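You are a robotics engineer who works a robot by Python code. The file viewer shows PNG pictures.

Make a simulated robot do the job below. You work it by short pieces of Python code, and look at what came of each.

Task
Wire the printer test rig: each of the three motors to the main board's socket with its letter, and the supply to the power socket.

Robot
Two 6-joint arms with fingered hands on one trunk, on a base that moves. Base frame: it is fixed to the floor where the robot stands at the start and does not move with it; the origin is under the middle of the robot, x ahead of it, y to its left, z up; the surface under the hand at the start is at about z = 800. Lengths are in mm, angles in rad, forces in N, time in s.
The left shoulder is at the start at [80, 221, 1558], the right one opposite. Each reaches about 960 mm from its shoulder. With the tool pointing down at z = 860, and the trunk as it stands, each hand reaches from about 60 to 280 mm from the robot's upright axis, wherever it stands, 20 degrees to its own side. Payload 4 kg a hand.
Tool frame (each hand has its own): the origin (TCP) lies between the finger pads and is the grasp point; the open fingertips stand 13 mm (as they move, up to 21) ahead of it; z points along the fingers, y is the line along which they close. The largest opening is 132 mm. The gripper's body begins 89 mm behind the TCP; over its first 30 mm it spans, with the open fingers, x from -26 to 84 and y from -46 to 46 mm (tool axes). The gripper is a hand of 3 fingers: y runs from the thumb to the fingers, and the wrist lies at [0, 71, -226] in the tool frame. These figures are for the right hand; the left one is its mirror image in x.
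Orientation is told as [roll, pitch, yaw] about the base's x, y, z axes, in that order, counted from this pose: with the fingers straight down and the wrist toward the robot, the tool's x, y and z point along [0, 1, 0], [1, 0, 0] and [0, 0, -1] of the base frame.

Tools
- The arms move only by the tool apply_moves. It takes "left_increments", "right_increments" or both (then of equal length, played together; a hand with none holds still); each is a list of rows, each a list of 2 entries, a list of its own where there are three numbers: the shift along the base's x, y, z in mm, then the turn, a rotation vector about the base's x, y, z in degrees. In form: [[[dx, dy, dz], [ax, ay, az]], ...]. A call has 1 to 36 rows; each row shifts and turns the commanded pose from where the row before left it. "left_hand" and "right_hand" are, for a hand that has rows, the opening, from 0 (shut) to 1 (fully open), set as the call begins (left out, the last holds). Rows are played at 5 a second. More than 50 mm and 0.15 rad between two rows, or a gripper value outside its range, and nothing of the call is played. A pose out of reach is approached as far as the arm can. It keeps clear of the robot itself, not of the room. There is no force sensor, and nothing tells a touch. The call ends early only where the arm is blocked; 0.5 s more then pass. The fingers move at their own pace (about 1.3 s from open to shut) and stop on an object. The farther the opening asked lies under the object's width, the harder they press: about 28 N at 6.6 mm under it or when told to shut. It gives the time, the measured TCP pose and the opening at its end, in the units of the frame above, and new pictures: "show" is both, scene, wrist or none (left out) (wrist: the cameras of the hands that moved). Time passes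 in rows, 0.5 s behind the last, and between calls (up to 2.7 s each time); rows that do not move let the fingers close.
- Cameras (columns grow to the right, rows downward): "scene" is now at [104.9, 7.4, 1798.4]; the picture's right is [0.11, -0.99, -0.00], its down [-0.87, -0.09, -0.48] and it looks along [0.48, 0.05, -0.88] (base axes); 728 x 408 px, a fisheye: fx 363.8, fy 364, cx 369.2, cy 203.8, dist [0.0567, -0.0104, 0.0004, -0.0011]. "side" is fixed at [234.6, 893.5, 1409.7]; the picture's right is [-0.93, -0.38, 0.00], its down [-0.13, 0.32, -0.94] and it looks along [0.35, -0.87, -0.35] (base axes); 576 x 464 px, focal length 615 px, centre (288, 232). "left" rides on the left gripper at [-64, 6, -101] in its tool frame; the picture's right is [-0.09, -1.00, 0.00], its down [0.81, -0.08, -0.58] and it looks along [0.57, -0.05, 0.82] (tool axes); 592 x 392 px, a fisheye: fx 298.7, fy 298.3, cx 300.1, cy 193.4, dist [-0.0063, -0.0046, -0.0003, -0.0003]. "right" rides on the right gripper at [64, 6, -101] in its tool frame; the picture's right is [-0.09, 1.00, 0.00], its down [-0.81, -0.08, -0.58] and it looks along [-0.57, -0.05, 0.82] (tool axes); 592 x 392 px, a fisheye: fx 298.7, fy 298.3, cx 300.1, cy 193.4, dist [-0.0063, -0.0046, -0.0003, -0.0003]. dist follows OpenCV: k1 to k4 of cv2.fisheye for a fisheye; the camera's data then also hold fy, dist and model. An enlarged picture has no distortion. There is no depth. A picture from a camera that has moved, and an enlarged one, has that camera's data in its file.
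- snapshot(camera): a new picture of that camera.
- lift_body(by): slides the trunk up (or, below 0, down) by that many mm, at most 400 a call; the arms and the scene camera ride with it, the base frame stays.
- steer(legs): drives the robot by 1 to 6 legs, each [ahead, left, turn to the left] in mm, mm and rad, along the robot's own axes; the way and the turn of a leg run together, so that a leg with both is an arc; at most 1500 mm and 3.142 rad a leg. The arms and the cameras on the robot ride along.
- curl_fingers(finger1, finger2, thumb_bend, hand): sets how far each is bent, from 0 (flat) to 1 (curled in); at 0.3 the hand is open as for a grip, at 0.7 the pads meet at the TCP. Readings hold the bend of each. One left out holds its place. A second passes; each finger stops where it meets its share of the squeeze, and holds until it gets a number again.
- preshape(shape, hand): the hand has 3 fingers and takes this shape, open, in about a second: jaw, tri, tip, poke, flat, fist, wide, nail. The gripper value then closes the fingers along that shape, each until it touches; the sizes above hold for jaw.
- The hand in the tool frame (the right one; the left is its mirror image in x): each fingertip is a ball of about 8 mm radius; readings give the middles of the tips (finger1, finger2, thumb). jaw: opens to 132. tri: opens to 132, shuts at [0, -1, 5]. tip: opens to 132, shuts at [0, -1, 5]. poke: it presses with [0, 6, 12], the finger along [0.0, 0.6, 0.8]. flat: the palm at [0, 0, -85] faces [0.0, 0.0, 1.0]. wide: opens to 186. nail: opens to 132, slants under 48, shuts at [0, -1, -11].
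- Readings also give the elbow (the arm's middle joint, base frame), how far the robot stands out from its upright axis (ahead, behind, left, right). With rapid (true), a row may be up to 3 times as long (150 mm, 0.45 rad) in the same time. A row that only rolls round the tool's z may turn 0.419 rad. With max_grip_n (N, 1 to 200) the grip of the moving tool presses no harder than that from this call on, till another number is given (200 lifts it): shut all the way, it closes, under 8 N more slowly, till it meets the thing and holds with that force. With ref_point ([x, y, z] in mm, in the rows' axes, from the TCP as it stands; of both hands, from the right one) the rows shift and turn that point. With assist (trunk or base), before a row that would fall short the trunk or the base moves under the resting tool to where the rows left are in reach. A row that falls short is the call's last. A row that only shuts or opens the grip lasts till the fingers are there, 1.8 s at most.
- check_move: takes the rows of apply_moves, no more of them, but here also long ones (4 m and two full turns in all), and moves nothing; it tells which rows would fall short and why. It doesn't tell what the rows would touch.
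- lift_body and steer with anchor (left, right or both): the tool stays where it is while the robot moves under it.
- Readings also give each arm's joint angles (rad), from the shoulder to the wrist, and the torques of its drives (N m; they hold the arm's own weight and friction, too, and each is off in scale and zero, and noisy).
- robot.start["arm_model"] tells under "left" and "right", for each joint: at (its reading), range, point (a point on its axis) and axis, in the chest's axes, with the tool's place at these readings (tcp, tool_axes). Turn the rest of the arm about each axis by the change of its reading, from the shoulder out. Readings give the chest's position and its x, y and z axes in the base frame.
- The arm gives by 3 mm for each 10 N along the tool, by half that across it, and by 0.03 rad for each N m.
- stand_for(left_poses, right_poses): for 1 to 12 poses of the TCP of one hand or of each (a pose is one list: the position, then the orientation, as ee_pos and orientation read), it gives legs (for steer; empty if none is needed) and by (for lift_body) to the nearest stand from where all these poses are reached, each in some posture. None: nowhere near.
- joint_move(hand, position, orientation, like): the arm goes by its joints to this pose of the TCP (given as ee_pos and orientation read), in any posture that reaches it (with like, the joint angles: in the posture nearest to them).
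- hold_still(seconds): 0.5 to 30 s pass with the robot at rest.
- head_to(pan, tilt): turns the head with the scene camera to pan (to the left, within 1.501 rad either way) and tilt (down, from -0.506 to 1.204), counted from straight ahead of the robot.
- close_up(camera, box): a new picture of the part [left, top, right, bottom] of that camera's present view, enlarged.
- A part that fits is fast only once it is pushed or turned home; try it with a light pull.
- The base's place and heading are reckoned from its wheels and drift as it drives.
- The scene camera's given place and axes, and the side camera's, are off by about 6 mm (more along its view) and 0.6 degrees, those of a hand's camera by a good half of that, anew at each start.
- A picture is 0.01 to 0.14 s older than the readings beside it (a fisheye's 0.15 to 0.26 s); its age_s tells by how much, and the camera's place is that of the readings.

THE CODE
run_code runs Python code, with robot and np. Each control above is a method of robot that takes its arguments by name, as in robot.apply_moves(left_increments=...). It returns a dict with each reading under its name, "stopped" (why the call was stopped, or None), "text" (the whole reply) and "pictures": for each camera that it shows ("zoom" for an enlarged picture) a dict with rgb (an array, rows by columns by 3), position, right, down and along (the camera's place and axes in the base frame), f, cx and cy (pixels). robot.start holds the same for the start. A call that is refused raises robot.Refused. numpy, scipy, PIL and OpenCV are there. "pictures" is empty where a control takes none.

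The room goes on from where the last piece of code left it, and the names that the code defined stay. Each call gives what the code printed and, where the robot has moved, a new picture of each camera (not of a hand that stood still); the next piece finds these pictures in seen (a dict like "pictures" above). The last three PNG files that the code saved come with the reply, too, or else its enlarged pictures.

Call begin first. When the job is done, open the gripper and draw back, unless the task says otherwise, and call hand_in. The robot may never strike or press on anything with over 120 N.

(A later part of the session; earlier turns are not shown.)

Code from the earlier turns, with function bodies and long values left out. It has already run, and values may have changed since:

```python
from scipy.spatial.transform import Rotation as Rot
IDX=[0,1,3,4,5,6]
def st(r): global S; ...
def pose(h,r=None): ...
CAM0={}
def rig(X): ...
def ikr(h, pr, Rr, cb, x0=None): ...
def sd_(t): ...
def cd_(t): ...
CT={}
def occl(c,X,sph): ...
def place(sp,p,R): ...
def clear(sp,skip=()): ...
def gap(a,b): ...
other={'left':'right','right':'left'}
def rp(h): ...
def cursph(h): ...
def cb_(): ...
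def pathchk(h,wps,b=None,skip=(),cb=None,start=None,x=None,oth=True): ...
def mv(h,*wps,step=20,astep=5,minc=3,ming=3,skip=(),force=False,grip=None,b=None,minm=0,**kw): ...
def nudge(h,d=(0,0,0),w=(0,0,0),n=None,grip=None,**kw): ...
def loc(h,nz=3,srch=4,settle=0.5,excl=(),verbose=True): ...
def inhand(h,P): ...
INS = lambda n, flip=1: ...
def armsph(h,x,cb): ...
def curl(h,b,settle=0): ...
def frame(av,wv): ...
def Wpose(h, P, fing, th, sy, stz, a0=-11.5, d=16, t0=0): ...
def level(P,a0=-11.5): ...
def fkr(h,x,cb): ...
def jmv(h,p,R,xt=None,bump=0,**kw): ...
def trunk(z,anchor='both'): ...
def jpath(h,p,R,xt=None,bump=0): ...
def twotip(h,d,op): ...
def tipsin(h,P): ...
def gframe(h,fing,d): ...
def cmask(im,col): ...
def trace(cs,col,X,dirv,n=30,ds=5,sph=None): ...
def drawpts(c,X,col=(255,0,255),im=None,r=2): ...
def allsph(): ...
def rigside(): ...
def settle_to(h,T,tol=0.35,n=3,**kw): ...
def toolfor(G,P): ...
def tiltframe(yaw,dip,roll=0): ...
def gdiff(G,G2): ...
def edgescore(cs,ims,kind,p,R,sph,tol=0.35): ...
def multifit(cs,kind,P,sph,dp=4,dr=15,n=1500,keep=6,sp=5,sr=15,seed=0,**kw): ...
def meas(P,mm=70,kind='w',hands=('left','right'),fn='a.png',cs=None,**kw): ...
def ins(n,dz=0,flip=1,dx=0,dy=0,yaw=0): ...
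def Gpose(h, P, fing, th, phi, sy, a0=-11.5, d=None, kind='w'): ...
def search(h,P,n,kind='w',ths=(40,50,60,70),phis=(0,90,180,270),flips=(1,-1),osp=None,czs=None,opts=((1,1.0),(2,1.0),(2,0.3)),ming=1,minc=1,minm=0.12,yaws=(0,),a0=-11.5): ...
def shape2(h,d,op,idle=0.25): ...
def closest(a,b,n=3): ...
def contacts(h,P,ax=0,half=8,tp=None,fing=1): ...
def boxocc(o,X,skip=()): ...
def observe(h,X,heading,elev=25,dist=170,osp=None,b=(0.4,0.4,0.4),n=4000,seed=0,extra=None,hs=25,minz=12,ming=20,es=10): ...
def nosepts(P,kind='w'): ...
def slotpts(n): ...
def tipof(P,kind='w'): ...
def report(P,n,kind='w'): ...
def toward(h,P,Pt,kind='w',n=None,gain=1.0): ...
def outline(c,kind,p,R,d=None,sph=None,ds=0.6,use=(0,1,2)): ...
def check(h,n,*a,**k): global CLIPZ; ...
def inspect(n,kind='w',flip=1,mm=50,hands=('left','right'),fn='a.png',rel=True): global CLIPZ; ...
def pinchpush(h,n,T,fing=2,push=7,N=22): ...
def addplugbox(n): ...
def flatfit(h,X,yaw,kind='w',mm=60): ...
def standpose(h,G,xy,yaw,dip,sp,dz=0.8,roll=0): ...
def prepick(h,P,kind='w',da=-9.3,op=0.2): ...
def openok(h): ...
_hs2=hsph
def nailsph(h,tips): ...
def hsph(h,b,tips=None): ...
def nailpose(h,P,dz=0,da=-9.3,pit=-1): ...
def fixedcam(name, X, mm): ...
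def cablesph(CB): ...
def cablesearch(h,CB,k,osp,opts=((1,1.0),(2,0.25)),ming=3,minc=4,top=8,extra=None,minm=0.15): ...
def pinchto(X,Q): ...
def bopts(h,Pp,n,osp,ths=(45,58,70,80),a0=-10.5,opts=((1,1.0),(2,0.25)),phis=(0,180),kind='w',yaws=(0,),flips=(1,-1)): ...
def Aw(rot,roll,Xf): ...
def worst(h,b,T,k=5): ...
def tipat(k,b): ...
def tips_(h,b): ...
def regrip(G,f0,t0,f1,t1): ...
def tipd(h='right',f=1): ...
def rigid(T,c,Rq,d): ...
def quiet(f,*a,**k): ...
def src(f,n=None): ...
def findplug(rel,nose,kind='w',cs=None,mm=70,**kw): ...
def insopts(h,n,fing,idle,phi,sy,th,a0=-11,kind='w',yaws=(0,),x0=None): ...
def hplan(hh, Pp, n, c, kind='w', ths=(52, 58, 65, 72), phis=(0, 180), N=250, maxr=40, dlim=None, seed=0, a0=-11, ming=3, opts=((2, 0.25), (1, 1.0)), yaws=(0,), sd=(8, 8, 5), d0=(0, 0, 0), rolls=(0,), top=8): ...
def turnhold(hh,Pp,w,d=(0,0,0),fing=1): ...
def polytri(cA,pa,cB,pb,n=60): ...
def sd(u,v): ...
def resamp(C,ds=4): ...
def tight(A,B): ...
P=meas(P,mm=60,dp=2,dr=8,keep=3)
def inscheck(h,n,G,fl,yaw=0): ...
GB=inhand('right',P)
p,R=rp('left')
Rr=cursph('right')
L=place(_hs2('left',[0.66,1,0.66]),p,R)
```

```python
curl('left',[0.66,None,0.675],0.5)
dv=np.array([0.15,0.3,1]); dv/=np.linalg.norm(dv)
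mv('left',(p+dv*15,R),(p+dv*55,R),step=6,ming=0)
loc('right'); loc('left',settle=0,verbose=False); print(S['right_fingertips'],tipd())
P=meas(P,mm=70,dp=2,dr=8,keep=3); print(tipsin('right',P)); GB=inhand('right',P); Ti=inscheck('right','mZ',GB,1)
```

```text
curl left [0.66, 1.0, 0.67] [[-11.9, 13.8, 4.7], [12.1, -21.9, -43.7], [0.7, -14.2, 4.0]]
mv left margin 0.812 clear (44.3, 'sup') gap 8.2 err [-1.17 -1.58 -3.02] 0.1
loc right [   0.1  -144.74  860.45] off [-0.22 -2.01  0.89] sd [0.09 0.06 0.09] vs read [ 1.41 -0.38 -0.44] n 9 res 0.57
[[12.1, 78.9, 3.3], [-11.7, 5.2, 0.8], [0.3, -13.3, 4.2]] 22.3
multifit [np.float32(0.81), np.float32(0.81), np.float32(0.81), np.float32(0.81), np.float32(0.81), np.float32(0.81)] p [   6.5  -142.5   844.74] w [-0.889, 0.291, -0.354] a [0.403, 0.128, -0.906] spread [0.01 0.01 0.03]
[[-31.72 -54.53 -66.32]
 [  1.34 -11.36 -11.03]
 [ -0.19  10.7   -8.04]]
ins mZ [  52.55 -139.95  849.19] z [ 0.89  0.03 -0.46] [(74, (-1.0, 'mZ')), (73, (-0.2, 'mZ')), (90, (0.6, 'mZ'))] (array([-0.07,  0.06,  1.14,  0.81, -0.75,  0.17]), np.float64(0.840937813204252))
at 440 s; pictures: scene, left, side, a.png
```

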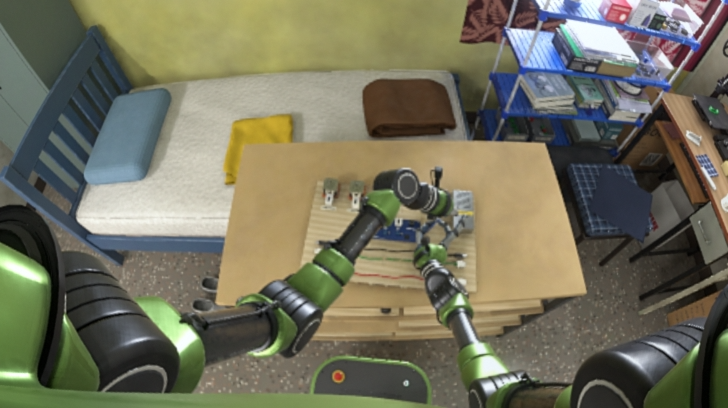

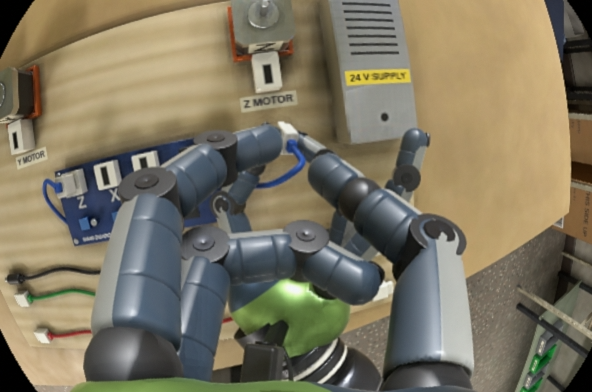

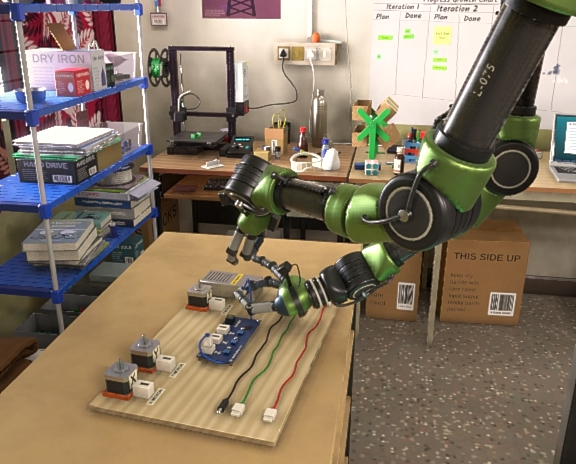

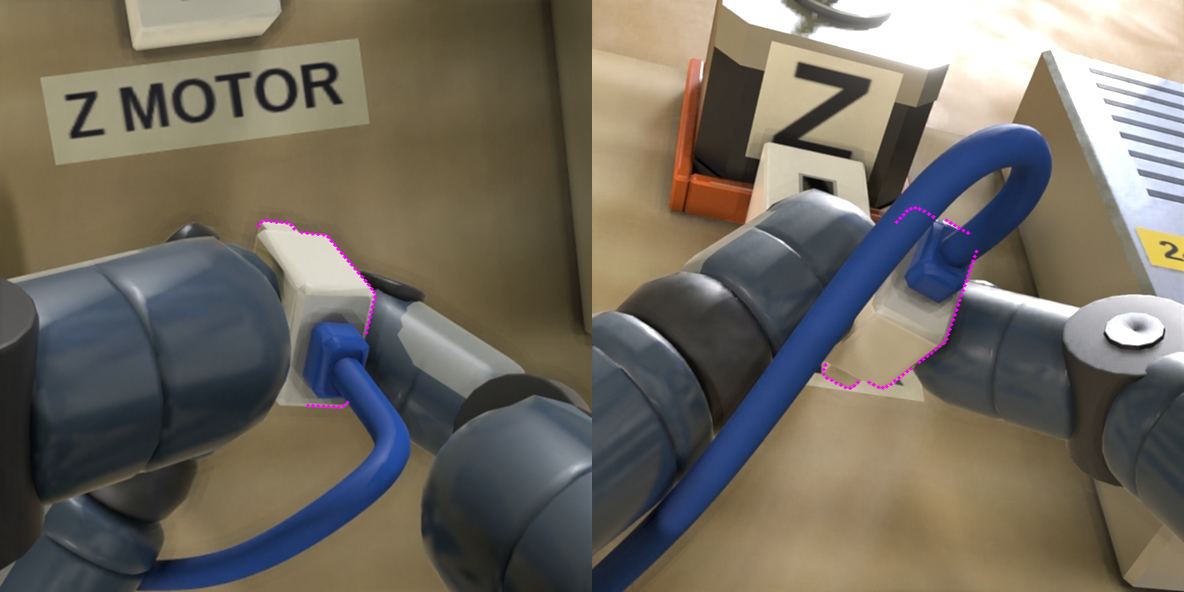

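```python
src(nosepts)
Ph=ins('mZ',8.7,1); Th=toolfor(GB,Ph); osp=place(hsph('right',S['right_bend']),*Th)
p,R=rp('left'); mv('left',(p+[-5,45,15],R))
curl('left',[0.4,0.4,0.4],1.5)
O=observe('left',nosepts(Ph),62,elev=22,dist=160,osp=osp,extra=cursph('right'),hs=14,es=7)
print(pathchk('left',jpath('left',*O,0)),pathchk('left',jpath('left',*O,25)))
```

```text
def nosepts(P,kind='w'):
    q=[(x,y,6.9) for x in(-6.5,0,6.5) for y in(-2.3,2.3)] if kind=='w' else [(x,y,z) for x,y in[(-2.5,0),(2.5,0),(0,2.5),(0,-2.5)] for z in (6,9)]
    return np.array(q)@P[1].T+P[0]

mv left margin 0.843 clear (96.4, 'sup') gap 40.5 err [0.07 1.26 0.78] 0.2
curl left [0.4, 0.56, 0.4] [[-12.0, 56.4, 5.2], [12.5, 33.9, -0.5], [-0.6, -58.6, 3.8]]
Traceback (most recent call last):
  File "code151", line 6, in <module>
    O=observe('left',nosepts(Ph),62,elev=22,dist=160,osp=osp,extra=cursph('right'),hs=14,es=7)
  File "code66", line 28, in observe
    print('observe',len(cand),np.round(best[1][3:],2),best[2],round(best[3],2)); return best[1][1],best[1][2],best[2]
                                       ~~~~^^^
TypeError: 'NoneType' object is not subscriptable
at 444 s; pictures: scene, left, side
```

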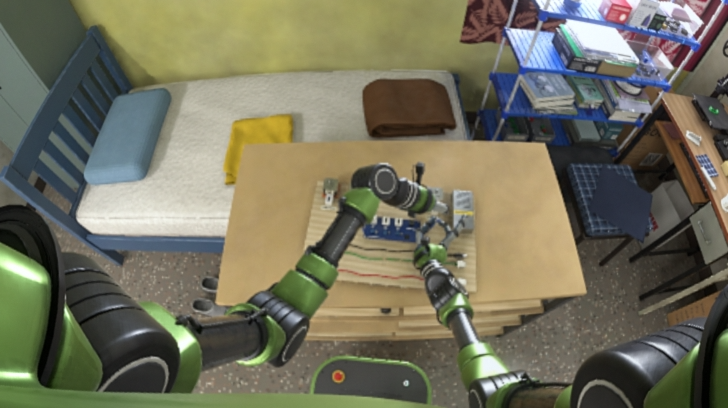

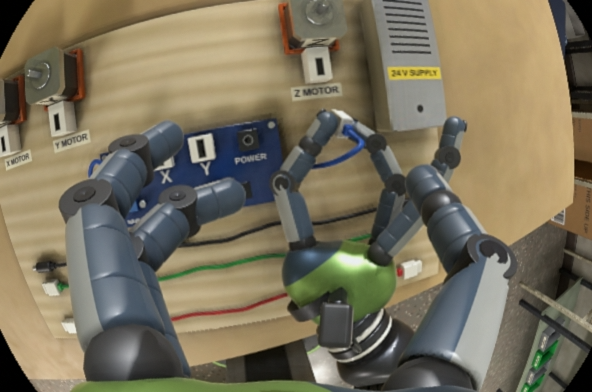

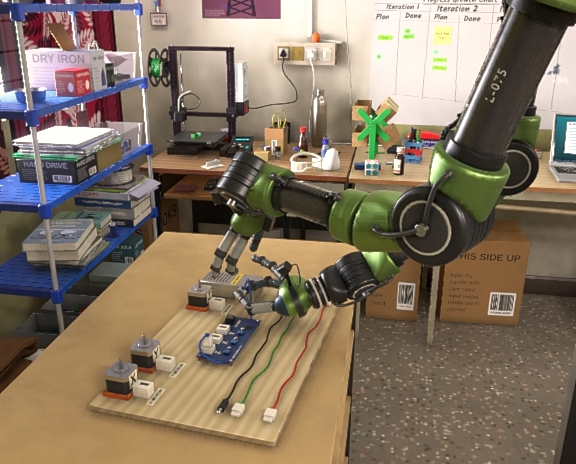

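```python
def vismap(X,osp,dist=170,hds=range(-180,180,15),els=(5,10,15,20,30,40,50,60)):
    print('    '+' '.join('%4d'%h for h in hds))
    for el in els:
        row=[]
        for hd in hds:
            o=X.mean(0)+dist*np.array([cd_(hd)*cd_(el),sd_(hd)*cd_(el),sd_(el)]); row.append(1-(occl({'position':o},X,osp)|boxocc(o,X)).mean())
        print('%3d '%el+' '.join('%4.1f'%r for r in row))
vismap(nosepts(Ph),osp)
c_=np.array([[x,y,0] for x in (-8,8) for y in (-5,5)]+[[x,y,-18] for x in (-8,8) for y in (-5,5)])@Ph[1].T+Ph[0]
vismap(c_,osp)
print('right cam',Th[0]+Th[1]@CT['right']-Ph[0], occl({'position':Th[0]+Th[1]@CT['right']},nosepts(Ph),osp))
```

```text
-180 -165 -150 -135 -120 -105  -90  -75  -60  -45  -30  -15    0   15   30   45   60   75   90  105  120  135  150  165
  5  1.0  1.0  1.0  0.0  0.0  0.0  0.0  0.0  0.0  0.0  0.0  0.0  0.0  0.0  0.0  0.5  1.0  1.0  1.0  1.0  1.0  1.0  0.7  1.0
 10  1.0  1.0  1.0  1.0  1.0  0.5  0.0  0.5  1.0  0.5  0.0  0.0  0.0  0.0  0.0  0.5  1.0  1.0  1.0  1.0  1.0  0.2  0.0  1.0
 15  1.0  1.0  1.0  1.0  1.0  1.0  1.0  1.0  1.0  0.5  0.0  0.0  0.0  0.0  0.0  0.5  1.0  1.0  1.0  0.7  0.2  0.0  0.0  1.0
 20  0.0  1.0  1.0  1.0  1.0  1.0  1.0  1.0  1.0  0.5  0.0  0.0  0.0  0.0  0.0  0.2  0.5  0.5  0.3  0.2  0.0  0.0  0.0  0.0
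 30  0.0  0.0  1.0  0.8  0.8  0.8  1.0  0.8  1.0  0.5  0.3  0.0  0.0  0.0  0.2  0.2  0.3  0.0  0.0  0.0  0.0  0.0  0.0  0.0
 40  0.0  0.0  0.0  0.2  0.2  0.0  0.2  0.5  0.5  0.7  0.3  0.7  0.0  0.5  0.3  0.5  0.3  0.0  0.0  0.0  0.0  0.0  0.3  0.0
 50  0.0  0.0  0.0  0.0  0.0  0.0  0.0  0.0  0.0  0.5  0.8  0.8  0.7  0.8  0.5  0.3  0.3  0.0  0.0  0.0  0.0  0.0  0.0  0.0
 60  0.7  0.3  0.0  0.0  0.0  0.0  0.0  0.0  0.3  0.5  0.5  0.8  0.8  0.8  0.5  0.3  0.3  0.0  0.0  0.0  0.0  0.2  0.0  0.0
    -180 -165 -150 -135 -120 -105  -90  -75  -60  -45  -30  -15    0   15   30   45   60   75   90  105  120  135  150  165
  5  0.9  0.9  0.8  0.6  0.6  0.4  0.8  0.6  0.6  0.5  0.4  0.4  0.2  0.5  0.5  0.5  0.8  0.6  0.4  0.2  0.2  0.1  0.0  0.5
 10  0.6  0.8  0.8  0.5  0.6  0.4  0.6  0.6  0.5  0.4  0.4  0.4  0.2  0.5  0.5  0.5  0.8  0.6  0.5  0.5  0.5  0.2  0.0  0.2
 15  0.0  0.6  0.8  0.5  0.5  0.4  0.6  0.5  0.5  0.4  0.4  0.4  0.2  0.5  0.5  0.5  0.8  0.6  0.5  0.5  0.5  0.5  0.1  0.0
 20  0.0  0.0  0.6  0.5  0.4  0.4  0.5  0.5  0.6  0.4  0.5  0.5  0.2  0.6  0.6  0.5  0.8  0.6  0.5  0.5  0.5  0.5  0.5  0.0
 30  0.0  0.0  0.2  0.2  0.2  0.1  0.4  0.5  0.6  0.6  0.5  0.5  0.5  0.6  0.6  0.8  0.8  0.6  0.5  0.5  0.5  0.5  0.8  0.0
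 40  0.0  0.0  0.0  0.0  0.0  0.1  0.5  0.2  0.2  0.8  0.8  0.8  0.5  0.8  0.9  0.8  0.8  0.6  0.5  0.5  0.5  0.6  0.8  0.0
 50  0.5  0.0  0.0  0.0  0.0  0.0  0.0  0.0  0.5  0.8  0.8  0.8  0.8  0.8  0.8  0.9  0.8  0.6  0.6  0.6  0.6  0.8  0.0  0.0
 60  0.8  0.8  0.4  0.1  0.0  0.1  0.2  0.8  0.9  0.9  0.8  0.8  0.8  0.8  0.8  0.9  0.9  0.8  0.8  0.8  0.8  0.8  0.0  0.0
right cam [-66.18  26.64 111.21] [False  True False  True False False]
at 444 s; pictures: none, as the robot has not moved
```

```python
def obspts(P,kind='w'):
    if kind=='w': q=[(x,y,z) for x in(-8,8) for y in(-5,5) for z in (0,-18)]
    else: q=[(x,y,z) for x,y in[(-6,0),(6,0),(0,6),(0,-6)] for z in (0,-22)]
    return np.vstack([np.array(q)@P[1].T+P[0],nosepts(P,kind)])
def observe(h,X,heading,elev=25,dist=170,osp=None,b=(0.4,0.4,0.4),n=4000,seed=0,extra=None,hs=25,minz=12,ming=20,es=10,mo=0.55):
    rng=np.random.default_rng(seed); X=np.atleast_2d(X); ctr=X.mean(0); osp=cursph(other[h]) if osp is None else osp; cb=cb_(); x0=np.array(S[h+'_joint angles'])[IDX]
    Rc=CAM0[h]['R']; sp=_hs2(h,b); cand=[]; ost=osp if extra is None else np.vstack([osp,extra])
    for k in range(n):
        hd=heading+rng.normal()*hs; el=max(8,elev+rng.normal()*es); ds=dist*np.exp(rng.normal()*0.25); v=np.array([cd_(hd)*cd_(el),sd_(hd)*cd_(el),sd_(el)]); o=ctr+v*ds
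        if (occl({'position':o},X,osp)|boxocc(o,X)).mean()>mo: continue
        ax=np.radians([rng.uniform(-42,42),rng.uniform(-30,28)]); t=np.linalg.norm(ax); dv=Rc@np.r_[ax/t*np.sin(t),np.cos(t)]
        R=Rot.from_rotvec(-v*rng.uniform(0,2*np.pi)).as_matrix()@Rot.align_vectors([-v],[dv])[0].as_matrix(); p=o-R@CT[h]; q=place(sp,p,R)
        if clear(q)[0]<minz or gap(q,ost)<ming: continue
        vis=1-(occl({'position':o},X,np.vstack([q[:-7],osp]))|boxocc(o,X)).mean()
        cand.append((vis*3-((hd-heading)/hs)**2*0.25-((el-elev)/es)**2*0.25-(ds/dist-1)*0.8,p,R,hd,el,ds,vis))
    cand.sort(key=lambda c:-c[0]); best=None; nok=0
    for c in cand[:500]:
        if nok>25: break
        x,m=ikr(h,c[1],c[2],cb,x0)
        if m<0.15 or abs(x[4])<0.3: continue
        A=armsph(h,x,cb)
        if gap(A,osp)<25 or clear(A)[0]<25: continue
        s=c[0]-0.35*np.abs(x-x0).max(); nok+=1
        if best is None or s>best[0]: best=(s,c,x,m)
    print('observe',len(cand),np.round(best[1][3:],2),best[2],round(best[3],2)); return best[1][1],best[1][2],best[2]
O=observe('left',obspts(Ph),75,elev=18,dist=180,osp=osp,extra=cursph('right'),hs=16,es=8,n=9000)
print(O[0],pathchk('left',jpath('left',*O,0)),pathchk('left',jpath('left',*O,25)))
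```

```text
observe 623 [ 85.84  12.57 302.73   0.71] [ 0.06  0.56  0.46  1.64 -0.93  2.29] 0.16
[ 63.84  33.43 923.62] (0.156, (16.4, 'mXs'), 58.4, array([ 0.06,  0.56,  0.46,  1.64, -0.93,  2.29])) (0.155, (16.4, 'mXs'), 59.8, array([ 0.06,  0.56,  0.46,  1.64, -0.93,  2.29]))
at 444 s; pictures: none, as the robot has not moved
```

```python
jmv('left',*O,bump=25,minc=12)
p,R=rp('right'); T1=toolfor(GB,ins('mZ',14,1))
Rm=Rot.from_rotvec(Rot.from_matrix(T1[1]@R.T).as_rotvec()*0.6).as_matrix()@R
print(T1[0],p)
mv('right',((p+T1[0])/2+[0,0,3],Rm),T1,step=6,astep=3,minc=4)
Pc=check('right','mZ',mm=50,dp=1.2,dr=4)
```

```text
mv left margin 0.155 clear (16.4, 'mXs') gap 59.8 err [ 0.6  -1.64 -0.03] 0.2
[  52.55 -139.95  863.19] [   0.1  -144.74  860.45]
mv right margin 0.76 clear (10.6, 'mZm') gap 112.4 err [-2.59  1.38 -0.99] 0.4
multifit [np.float32(0.9), np.float32(0.9), np.float32(0.9), np.float32(0.9), np.float32(0.9), np.float32(0.9)] p [  52.82 -139.38  846.11] w [-0.987, -0.053, -0.151] a [0.153, -0.033, -0.988] spread [0.   0.02 0.  ]
tip-slot [1.85 0.44 7.21] seat gap 14.03 tilt x,y [ 8.76 -1.9 ] yaw 3.1
in hand [-1.3  -0.24  0.08] [ 1.86 -8.75 -3.01]
at 456 s; pictures: scene, right, left, side, a.png
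```

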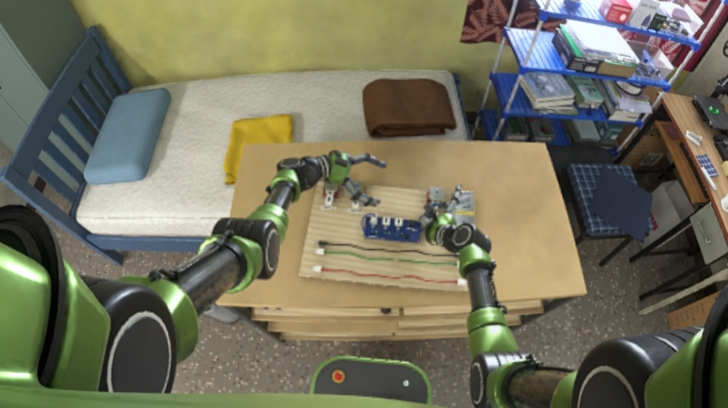

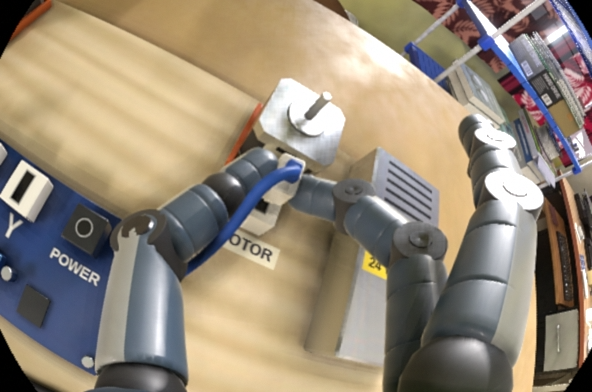

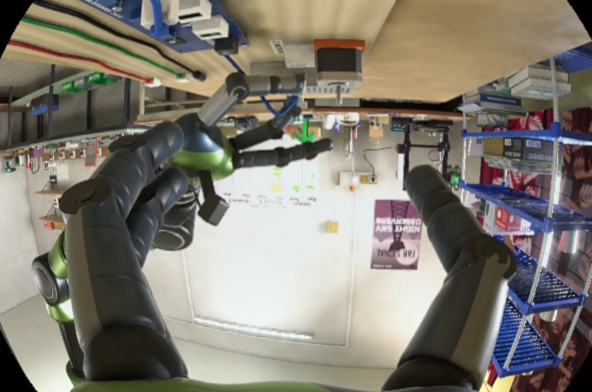

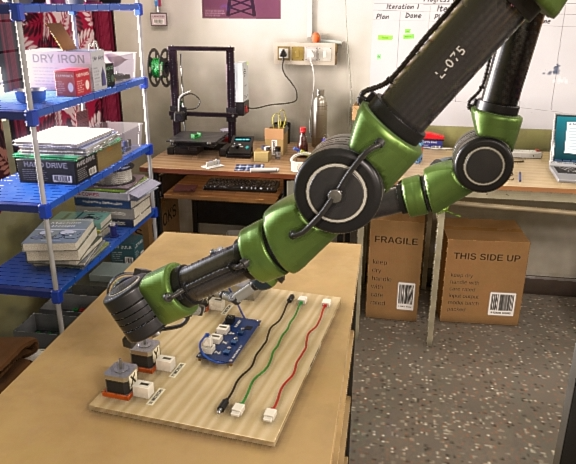

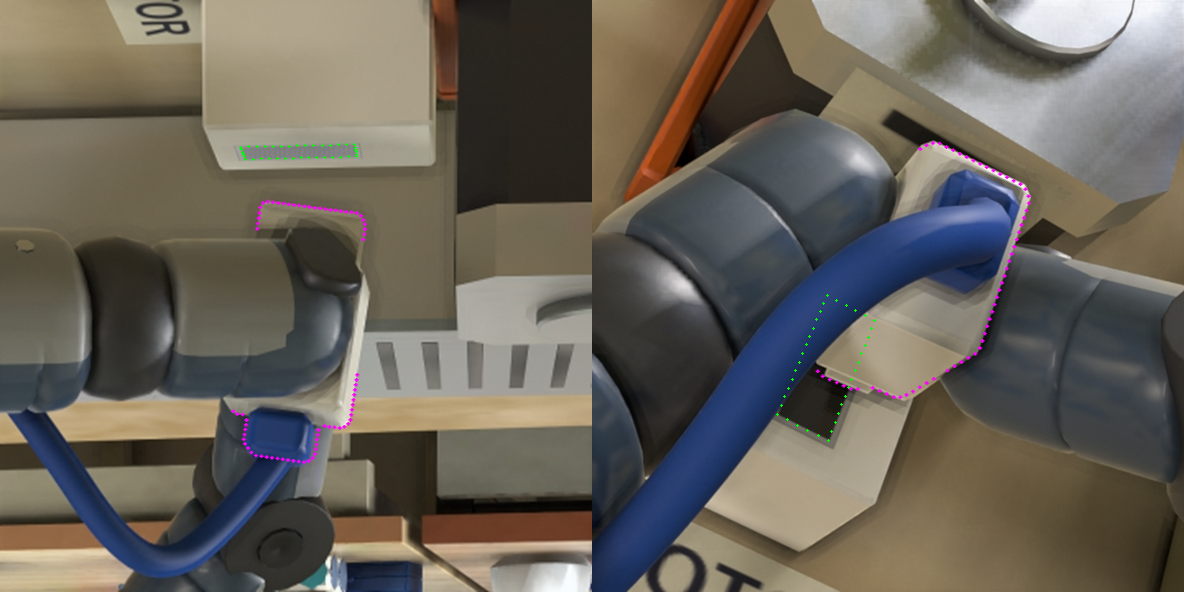

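```python
GB=inhand('right',Pc); inscheck('right','mZ',GB,1)
toward('right',Pc,ins('mZ',11,1),n=5)
Pc=check('right','mZ',mm=45,dp=1,dr=3); GB=inhand('right',Pc)
toward('right',Pc,ins('mZ',8.7,1))
Pc=check('right','mZ',mm=45); GB=inhand('right',Pc); print(S['right_fingertips'])
```

```text
ins mZ [  53.87 -140.29  849.18] z [ 0.81  0.   -0.59] [(74, (-0.2, 'mZ')), (90, (0.0, 'mZ')), (73, (1.2, 'mZ'))] (array([-0.07,  0.09,  1.17,  0.71, -0.88,  0.4 ]), np.float64(0.8745924358175601))
nudge [ 1.83 -1.33 -3.1 ] [ 2.13  8.74 -2.91]
multifit [np.float32(0.9), np.float32(0.9), np.float32(0.9), np.float32(0.9), np.float32(0.9), np.float32(0.9)] p [  54.21 -140.34  842.78] w [-0.997, -0.006, -0.073] a [0.074, -0.04, -0.996] spread [0.01 0.06 0.01]
tip-slot [ 2.69 -0.57  3.82] seat gap 10.7 tilt x,y [ 4.22 -2.28] yaw 0.3
in hand [-0.51 -0.36  0.14] [ 2.25 -4.1  -0.14]
nudge [-0.92 -0.4  -2.15] [ 2.3   4.22 -0.25]
multifit [np.float32(0.88), np.float32(0.88), np.float32(0.88), np.float32(0.88), np.float32(0.88), np.float32(0.88)] p [  51.17 -140.72  841.17] w [-1.0, -0.004, -0.003] a [0.004, -0.025, -1.0] spread [0.01 0.01 0.  ]
tip-slot [-0.83 -0.85  2.19] seat gap 9.08 tilt x,y [ 0.2  -1.42] yaw 0.2
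in hand [-0.26 -0.5  -0.02] [ 1.57 -0.24 -0.12]
[[12.1, 78.9, 3.3], [-12.4, 4.8, 1.0], [0.8, -12.7, 4.1]]
at 463 s; pictures: scene, right, side, a.png
```

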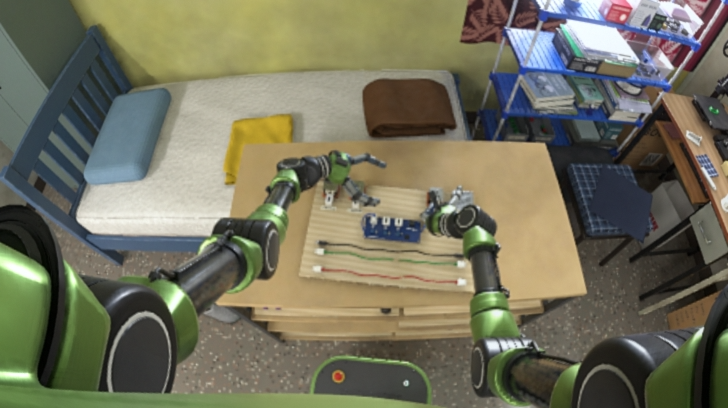

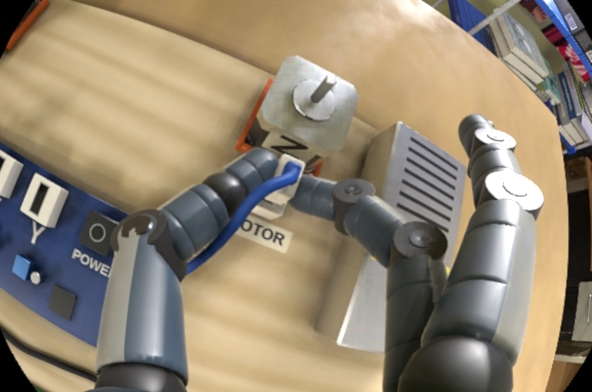

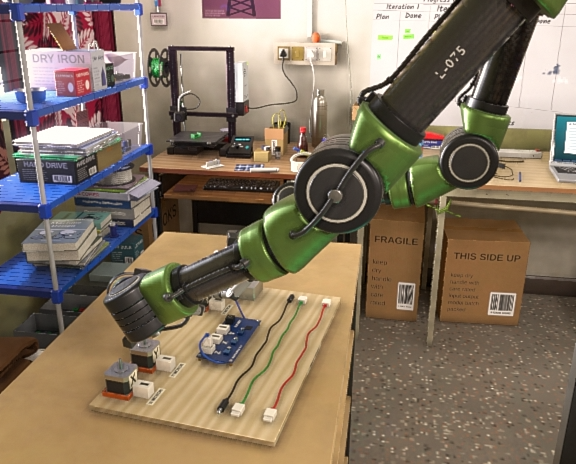

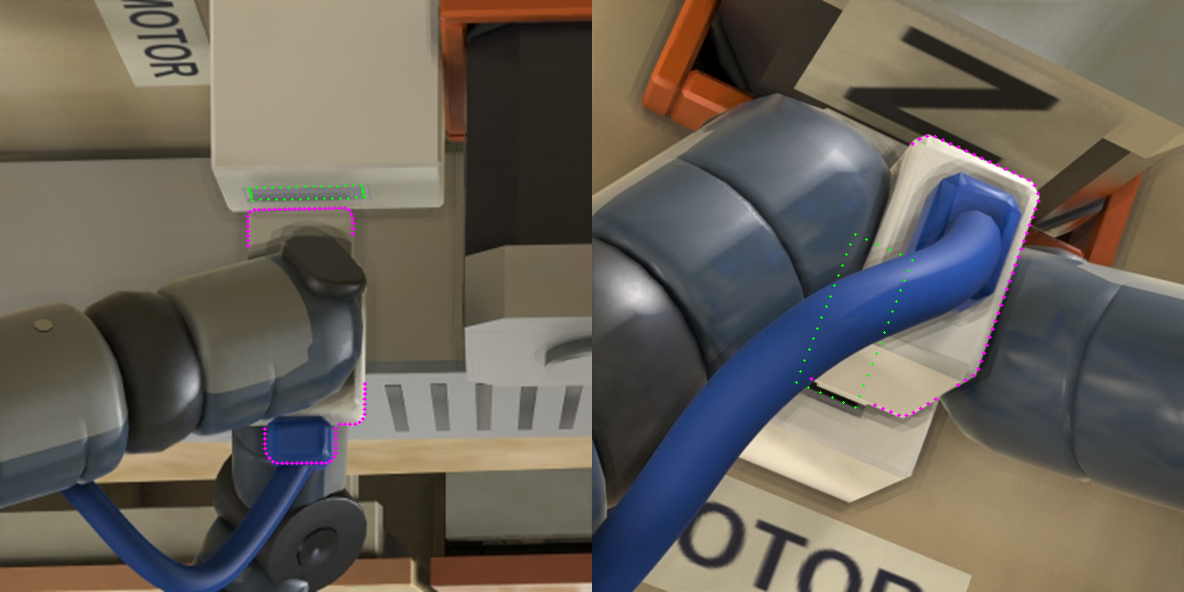

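```python
toward('right',Pc,ins('mZ',8.4,1))
Pc=check('right','mZ',mm=45); GB=inhand('right',Pc); q0=np.array(S['right_joint torques']); print(q0)
```

```text
nudge [ 0.91  0.25 -0.7 ] [ 1.42  0.2  -0.23]
multifit [np.float32(0.89), np.float32(0.89), np.float32(0.89), np.float32(0.89), np.float32(0.89), np.float32(0.89)] p [  52.05 -140.    839.89] w [-1.0, 0.002, -0.025] a [0.025, -0.014, -1.0] spread [0.01 0.02 0.05]
tip-slot [ 0.2  -0.05  0.9 ] seat gap 7.8 tilt x,y [ 1.46 -0.78] yaw -0.1
in hand [ 0.12 -0.03 -0.43] [ 0.7  -1.57 -0.13]
[-0.65 11.2  -0.28  8.15  0.3   0.69 -0.18]
at 468 s; pictures: scene, side, a.png
```

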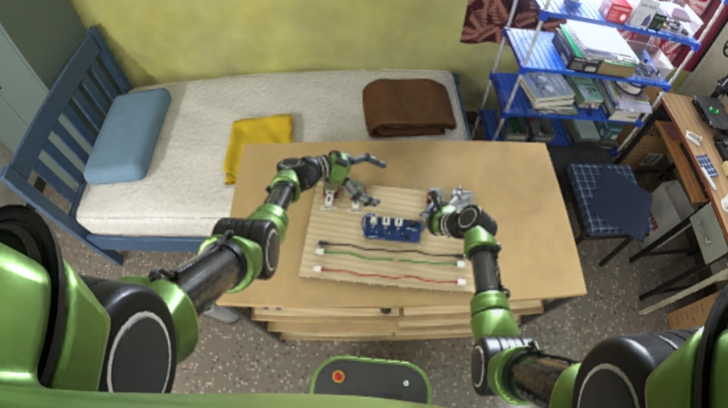

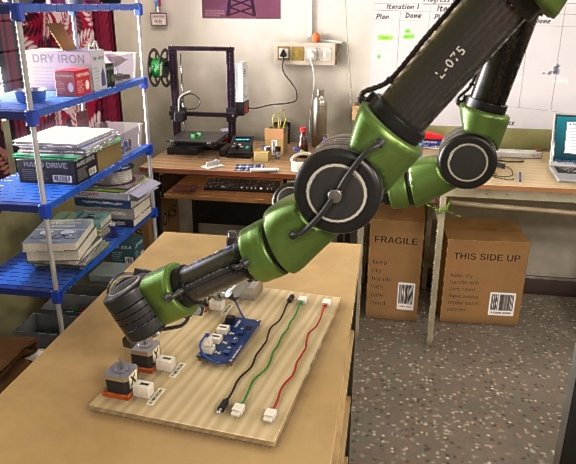

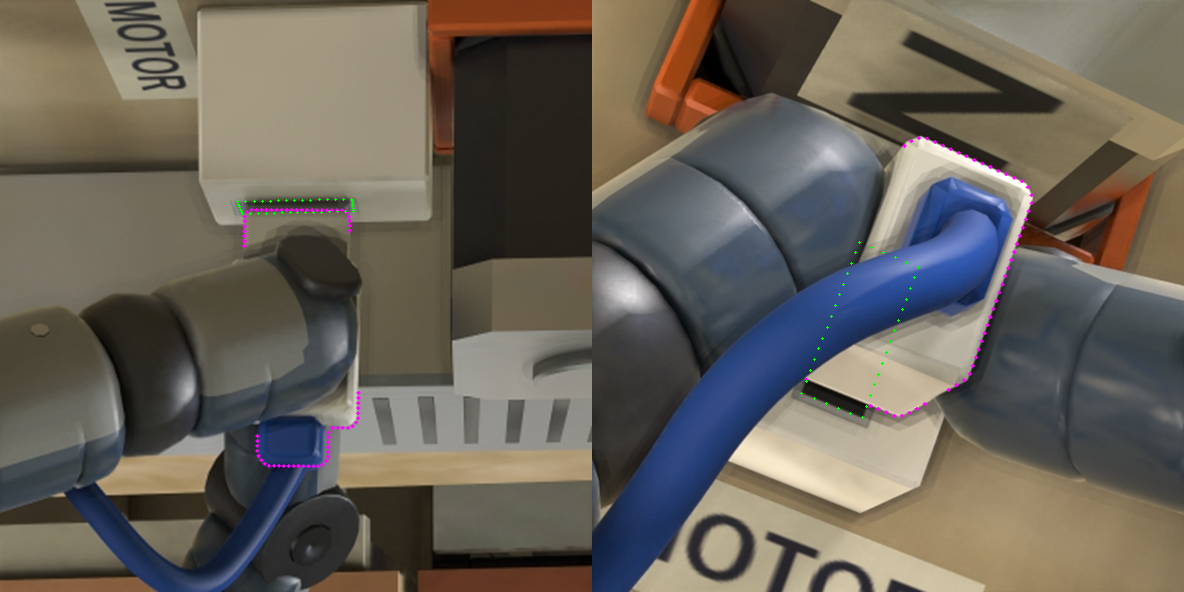

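```python
def pushstep(h,n,d,kind='w',w=(0,0,0),mm=45):
    global GB,Pc
    nudge(h,d,w,n=3); Pc=check(h,n,kind,mm=mm); GB=inhand(h,Pc); print('dq',np.array(S[h+'_joint torques'])-q0,S[h+'_fingertips'][1:] ,S[h+'_bend']); return Pc
pushstep('right','mZ',[0,0,-3.2]);
pushstep('right','mZ',[0,0,-3]);
```

```text
multifit [np.float32(0.84), np.float32(0.82), np.float32(0.78), np.float32(0.77), np.float32(0.77), np.float32(0.77)] p [  52.52 -137.69  838.77] w [-0.992, 0.029, -0.121] a [0.124, 0.153, -0.98] spread [0.56 1.44 0.11]
tip-slot [ 1.35  3.41 -0.09] seat gap 6.68 tilt x,y [7.08 8.76] yaw -1.7
in hand [-0.27  2.14 -0.89] [-9.54 -5.46  1.08]
dq [ 0.38 -0.77  0.04 -1.51 -0.22 -0.13  0.04] [[-12.4, 4.8, 1.0], [0.8, -12.7, 4.1]] [0.25, 0.72, 0.67]
multifit [np.float32(0.85), np.float32(0.85), np.float32(0.85), np.float32(0.85), np.float32(0.85), np.float32(0.85)] p [  51.82 -138.03  837.77] w [-0.977, -0.039, -0.21] a [0.204, 0.122, -0.971] spread [0.01 0.06 0.01]
tip-slot [ 1.21  2.85 -1.02] seat gap 5.68 tilt x,y [11.7   6.98] yaw 2.3
in hand [-0.49  0.18 -1.44] [ 1.7  -4.69 -4.45]
dq [ 0.86 -0.95 -0.12 -1.39 -0.27 -0.16  0.07] [[-12.3, 4.0, -0.1], [0.2, -12.8, 4.7]] [0.25, 0.73, 0.67]
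at 477 s; pictures: scene, right, side, a.png
```

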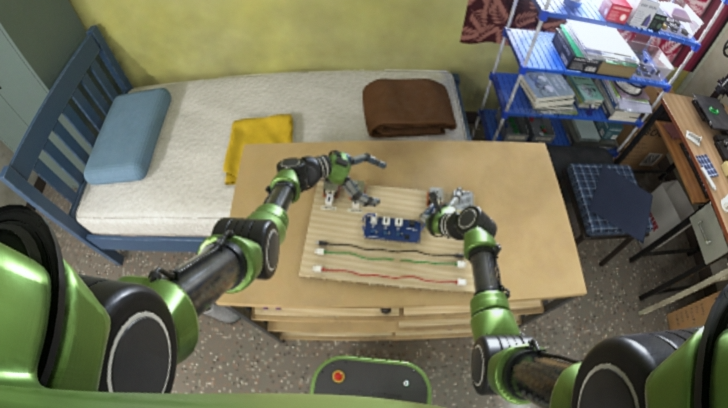

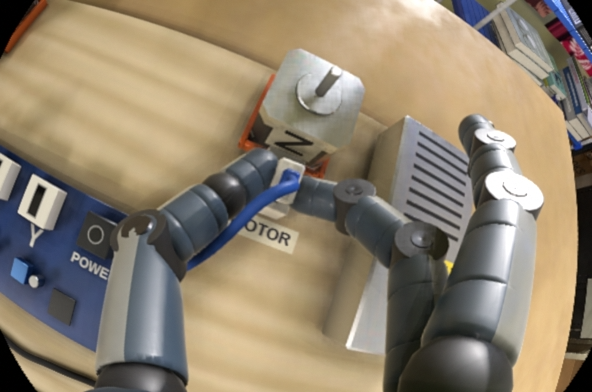

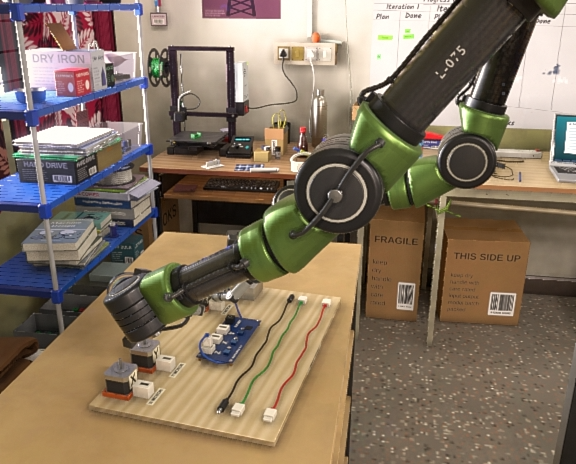

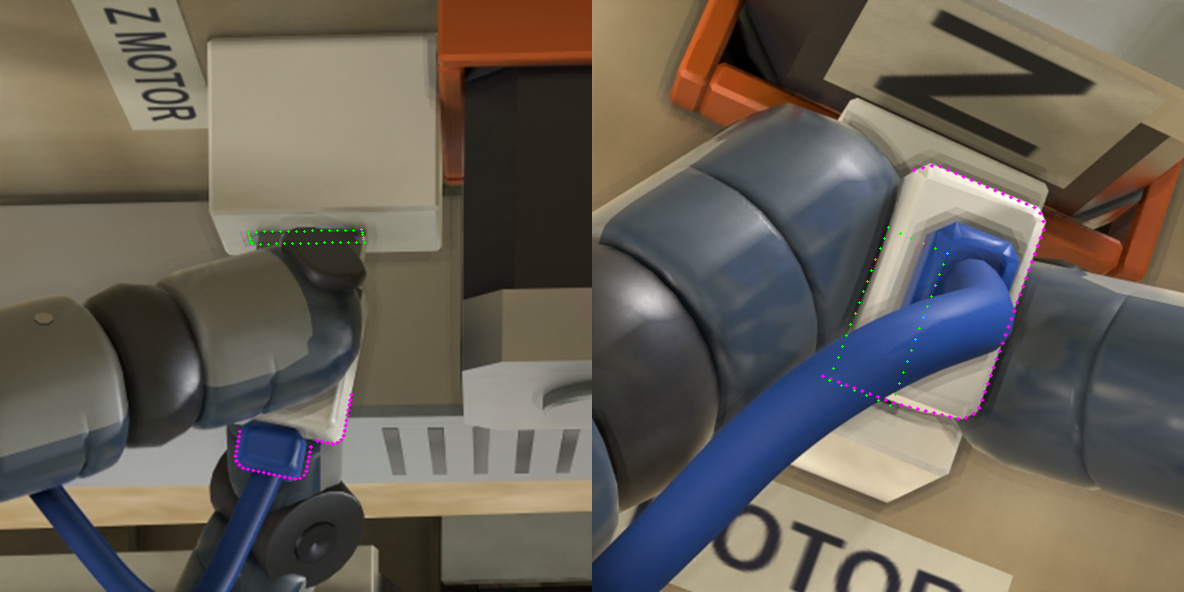

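```python
print('tcp',rp('right')[0],'read',rig(pose('right')[0]))
pushstep('right','mZ',[0,0,7.5]); print('tcp',rp('right')[0],'read',rig(pose('right')[0])); print(tipsin('right',Pc))
```

```text
tcp [  53.78 -140.62  852.02] read [  53.66 -140.59  851.49]
multifit [np.float32(0.87), np.float32(0.86), np.float32(0.86), np.float32(0.85), np.float32(0.85), np.float32(0.85)] p [  54.68 -138.54  843.58] w [-0.959, -0.037, -0.28] a [0.273, 0.125, -0.954] spread [0.04 0.28 0.05]
tip-slot [4.55 2.37 4.91] seat gap 11.49 tilt x,y [15.67  7.16] yaw 2.2
in hand [-1.05 -0.63  0.13] [-0.02 -4.08 -0.42]
dq [-0.16  0.32 -0.33 -0.34  0.06 -0.02 -0.02] [[-12.2, 4.9, -0.1], [0.2, -12.8, 4.7]] [0.25, 0.73, 0.67]
tcp [  55.54 -140.56  857.81] read [  54.99 -140.44  857.29]
[[-48.65 -59.42 -44.89]
 [  1.89 -11.2  -10.48]
 [ -1.89   9.67  -4.97]]
at 482 s; pictures: scene, right, side, a.png
```

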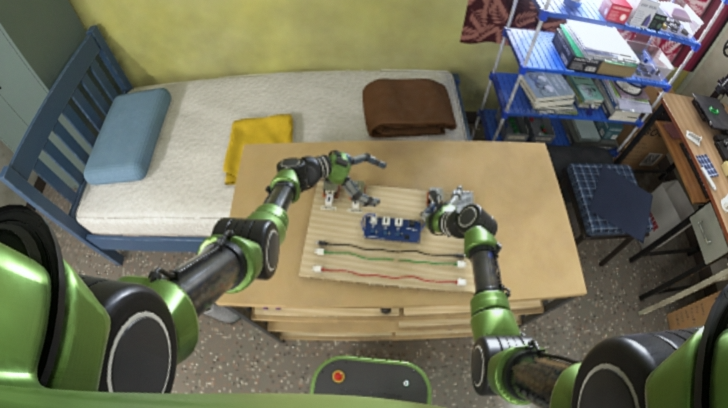

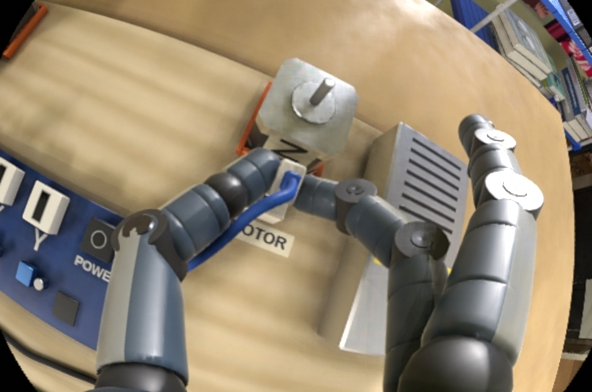

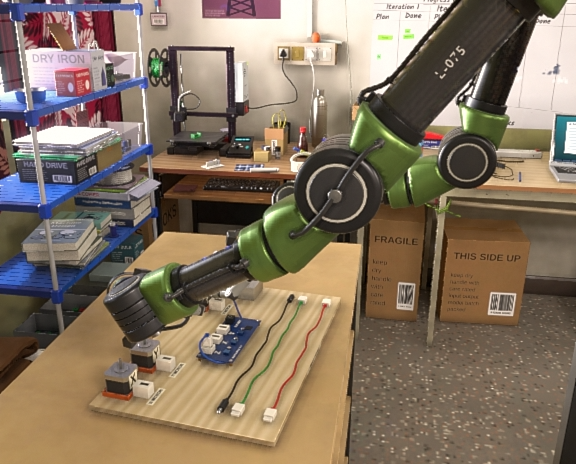

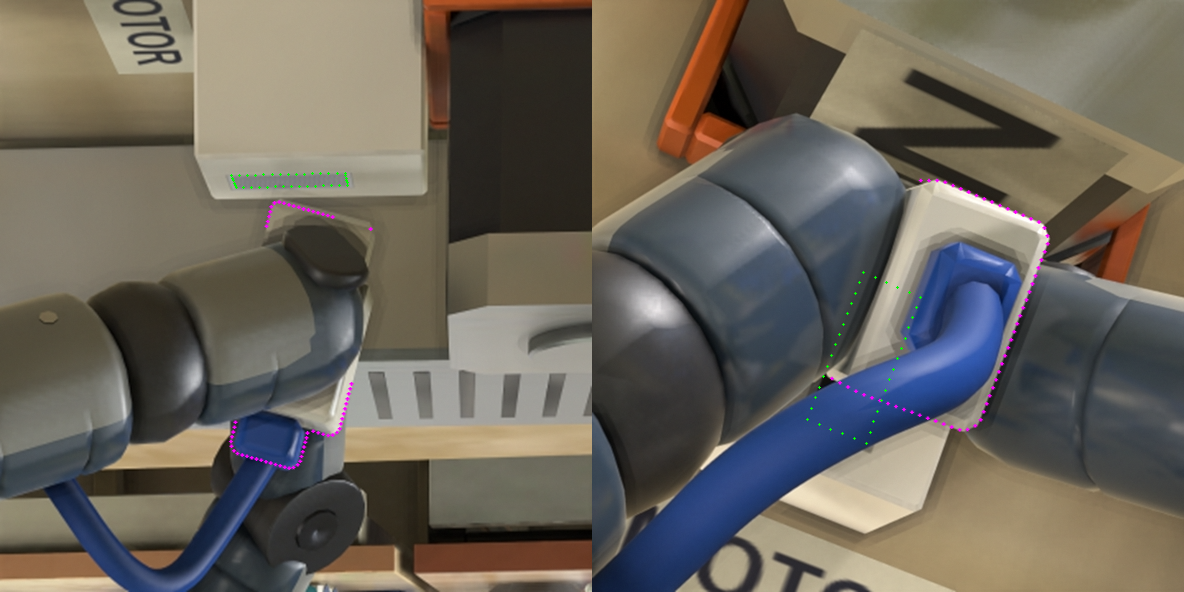

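```python
nudge('right',[0,0,3],n=1,max_grip_n=28)
curl('right',[None,None,0.73],0.8); print(tipd())
Pc=check('right','mZ',mm=45,dp=2,dr=7); GB=inhand('right',Pc); print(tipsin('right',Pc)); inscheck('right','mZ',GB,1)
```

```text
curl right [0.25, 0.72, 0.7] [[12.1, 78.9, 3.3], [-11.3, 5.2, 1.1], [-0.4, -12.4, 5.9]]
21.3
multifit [np.float32(0.88), np.float32(0.88), np.float32(0.87), np.float32(0.86), np.float32(0.81), np.float32(0.77)] p [  56.27 -139.5   845.55] w [-0.949, 0.004, -0.314] a [0.313, 0.06, -0.948] spread [0.15 0.95 0.08]
tip-slot [6.41 0.96 6.92] seat gap 13.46 tilt x,y [17.96  3.45] yaw -0.2
in hand [-1.15 -0.29  1.62] [ 3.77 -2.29  2.12]
[[-51.45 -60.17 -40.6 ]
 [  1.38 -12.05 -10.51]
 [ -1.46   9.18  -6.29]]
ins mZ [  56.23 -141.11  847.1 ] z [ 0.52 -0.01 -0.86] [(74, (-2.8, 'mZ')), (90, (-2.3, 'mZ')), (91, (-0.7, 'mZ'))] (array([-0.06,  0.27,  1.08,  0.58, -1.26,  0.74]), np.float64(0.7454167840821793))
at 488 s; pictures: scene, right, side, a.png
```

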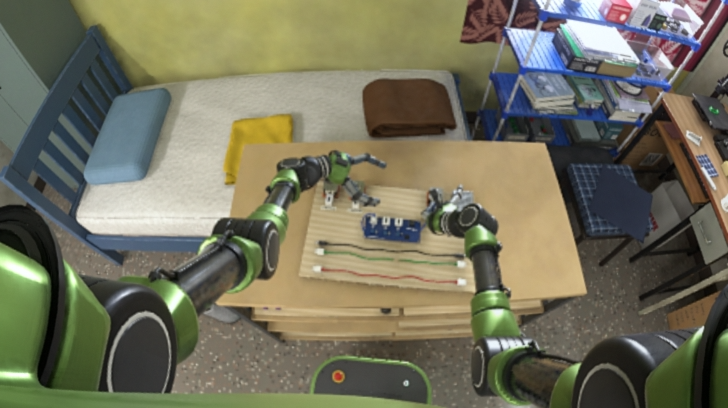

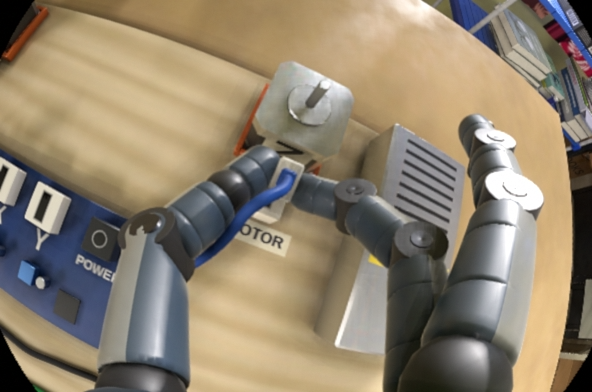

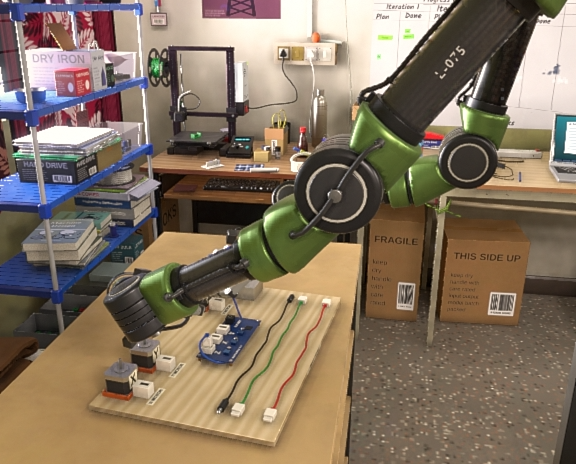

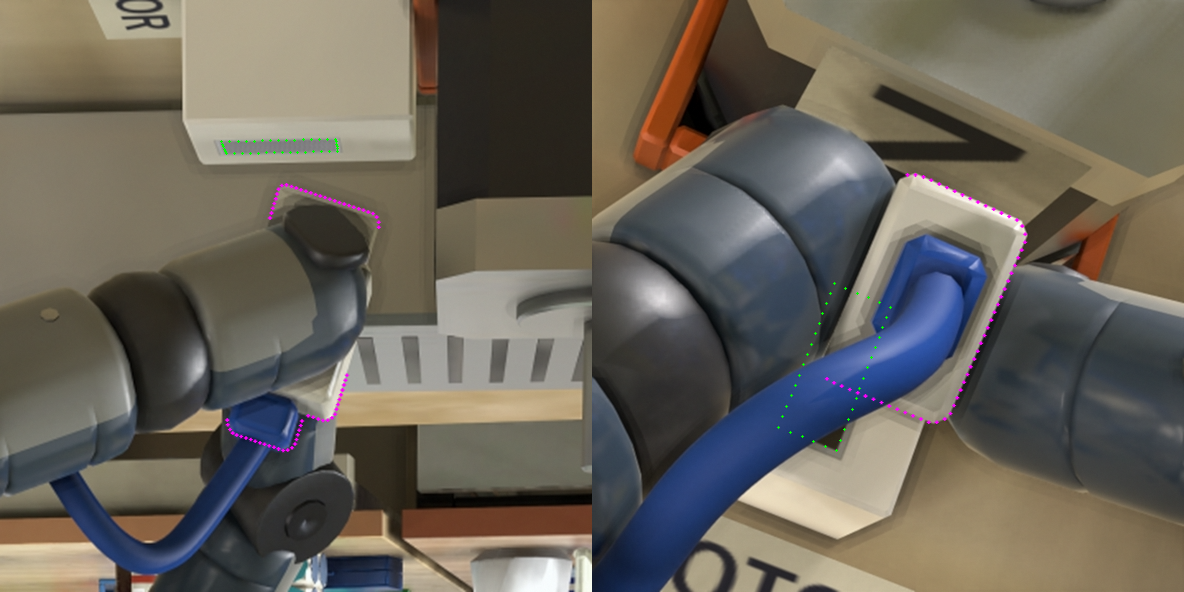

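```python
Ph=ins('mZ',6,1); Th=toolfor(GB,Ph); osp=place(hsph('right',S['right_bend']),*Th)
vismap(nosepts(Ph),osp,hds=range(-60,121,15))
for hd,el in [(40,45),(50,35),(20,55),(-30,50)]:
    try:
        O=observe('left',obspts(Ph),hd,elev=el,dist=170,osp=osp,extra=cursph('right'),hs=10,es=6,n=5000); print(O[0],pathchk('left',jpath('left',*O,25)))
    except Exception as e: print(hd,el,'none')
```

```text
-60  -45  -30  -15    0   15   30   45   60   75   90  105  120
  5  0.0  0.0  0.0  0.0  0.0  0.0  0.0  0.0  0.0  0.0  0.0  0.0  0.0
 10  0.0  0.5  0.0  0.0  0.0  0.0  0.0  0.5  1.0  1.0  1.0  1.0  1.0
 15  1.0  0.5  0.0  0.0  0.0  0.0  0.0  0.5  1.0  1.0  1.0  1.0  1.0
 20  0.8  0.5  0.0  0.0  0.0  0.0  0.0  0.3  1.0  1.0  1.0  1.0  1.0
 30  0.7  0.0  0.0  0.0  0.0  0.0  0.0  0.0  0.7  0.5  0.7  0.8  0.8
 40  0.0  0.3  0.5  0.2  0.0  0.0  0.2  0.0  0.3  0.0  0.0  0.0  0.0
 50  0.0  0.5  0.7  0.5  0.2  0.2  0.3  0.3  0.0  0.0  0.0  0.0  0.0
 60  0.0  0.5  0.5  0.5  0.5  0.3  0.3  0.0  0.0  0.0  0.0  0.0  0.0
40 45 none
observe 70 [ 65.9   31.52 205.13   0.57] [-0.34  0.63  0.48  1.02 -0.4   2.1 ] 0.18
[ 99.56 -61.2  858.57] (0.184, (16.0, 'rig'), 53.8, array([-0.34,  0.63,  0.48,  1.02, -0.4 ,  2.1 ]))
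observe 86 [ 22.91  63.92 275.64   0.5 ] [-0.49  0.73  0.71  0.52 -0.37  2.77] 0.23
[ 156.05 -185.8  1008.4 ] (0.099, (27.2, 'mXs'), 27.7, array([-0.49,  0.73,  0.71,  0.52, -0.37,  2.77]))
-30 50 none
at 488 s; pictures: none, as the robot has not moved
```

```python
O=observe('left',obspts(Ph),30,elev=58,dist=220,osp=osp,extra=cursph('right'),hs=14,es=6,n=9000,ming=30); print(O[0],pathchk('left',jpath('left',*O,40)))
OLow=(rp('left')[0].copy(),rp('left')[1].copy(),np.array(S['left_joint angles'])[IDX])
cside=meas.cs[0]
```

```text
observe 190 [ 19.95  63.1  251.52   0.5 ] [-0.44  0.75  0.6   0.57 -0.92  1.54] 0.3
[135.04 -91.95 944.8 ] (0.239, (26.9, 'mXs'), 55.6, array([-0.44,  0.75,  0.6 ,  0.57, -0.92,  1.54]))
at 488 s; pictures: none, as the robot has not moved
```

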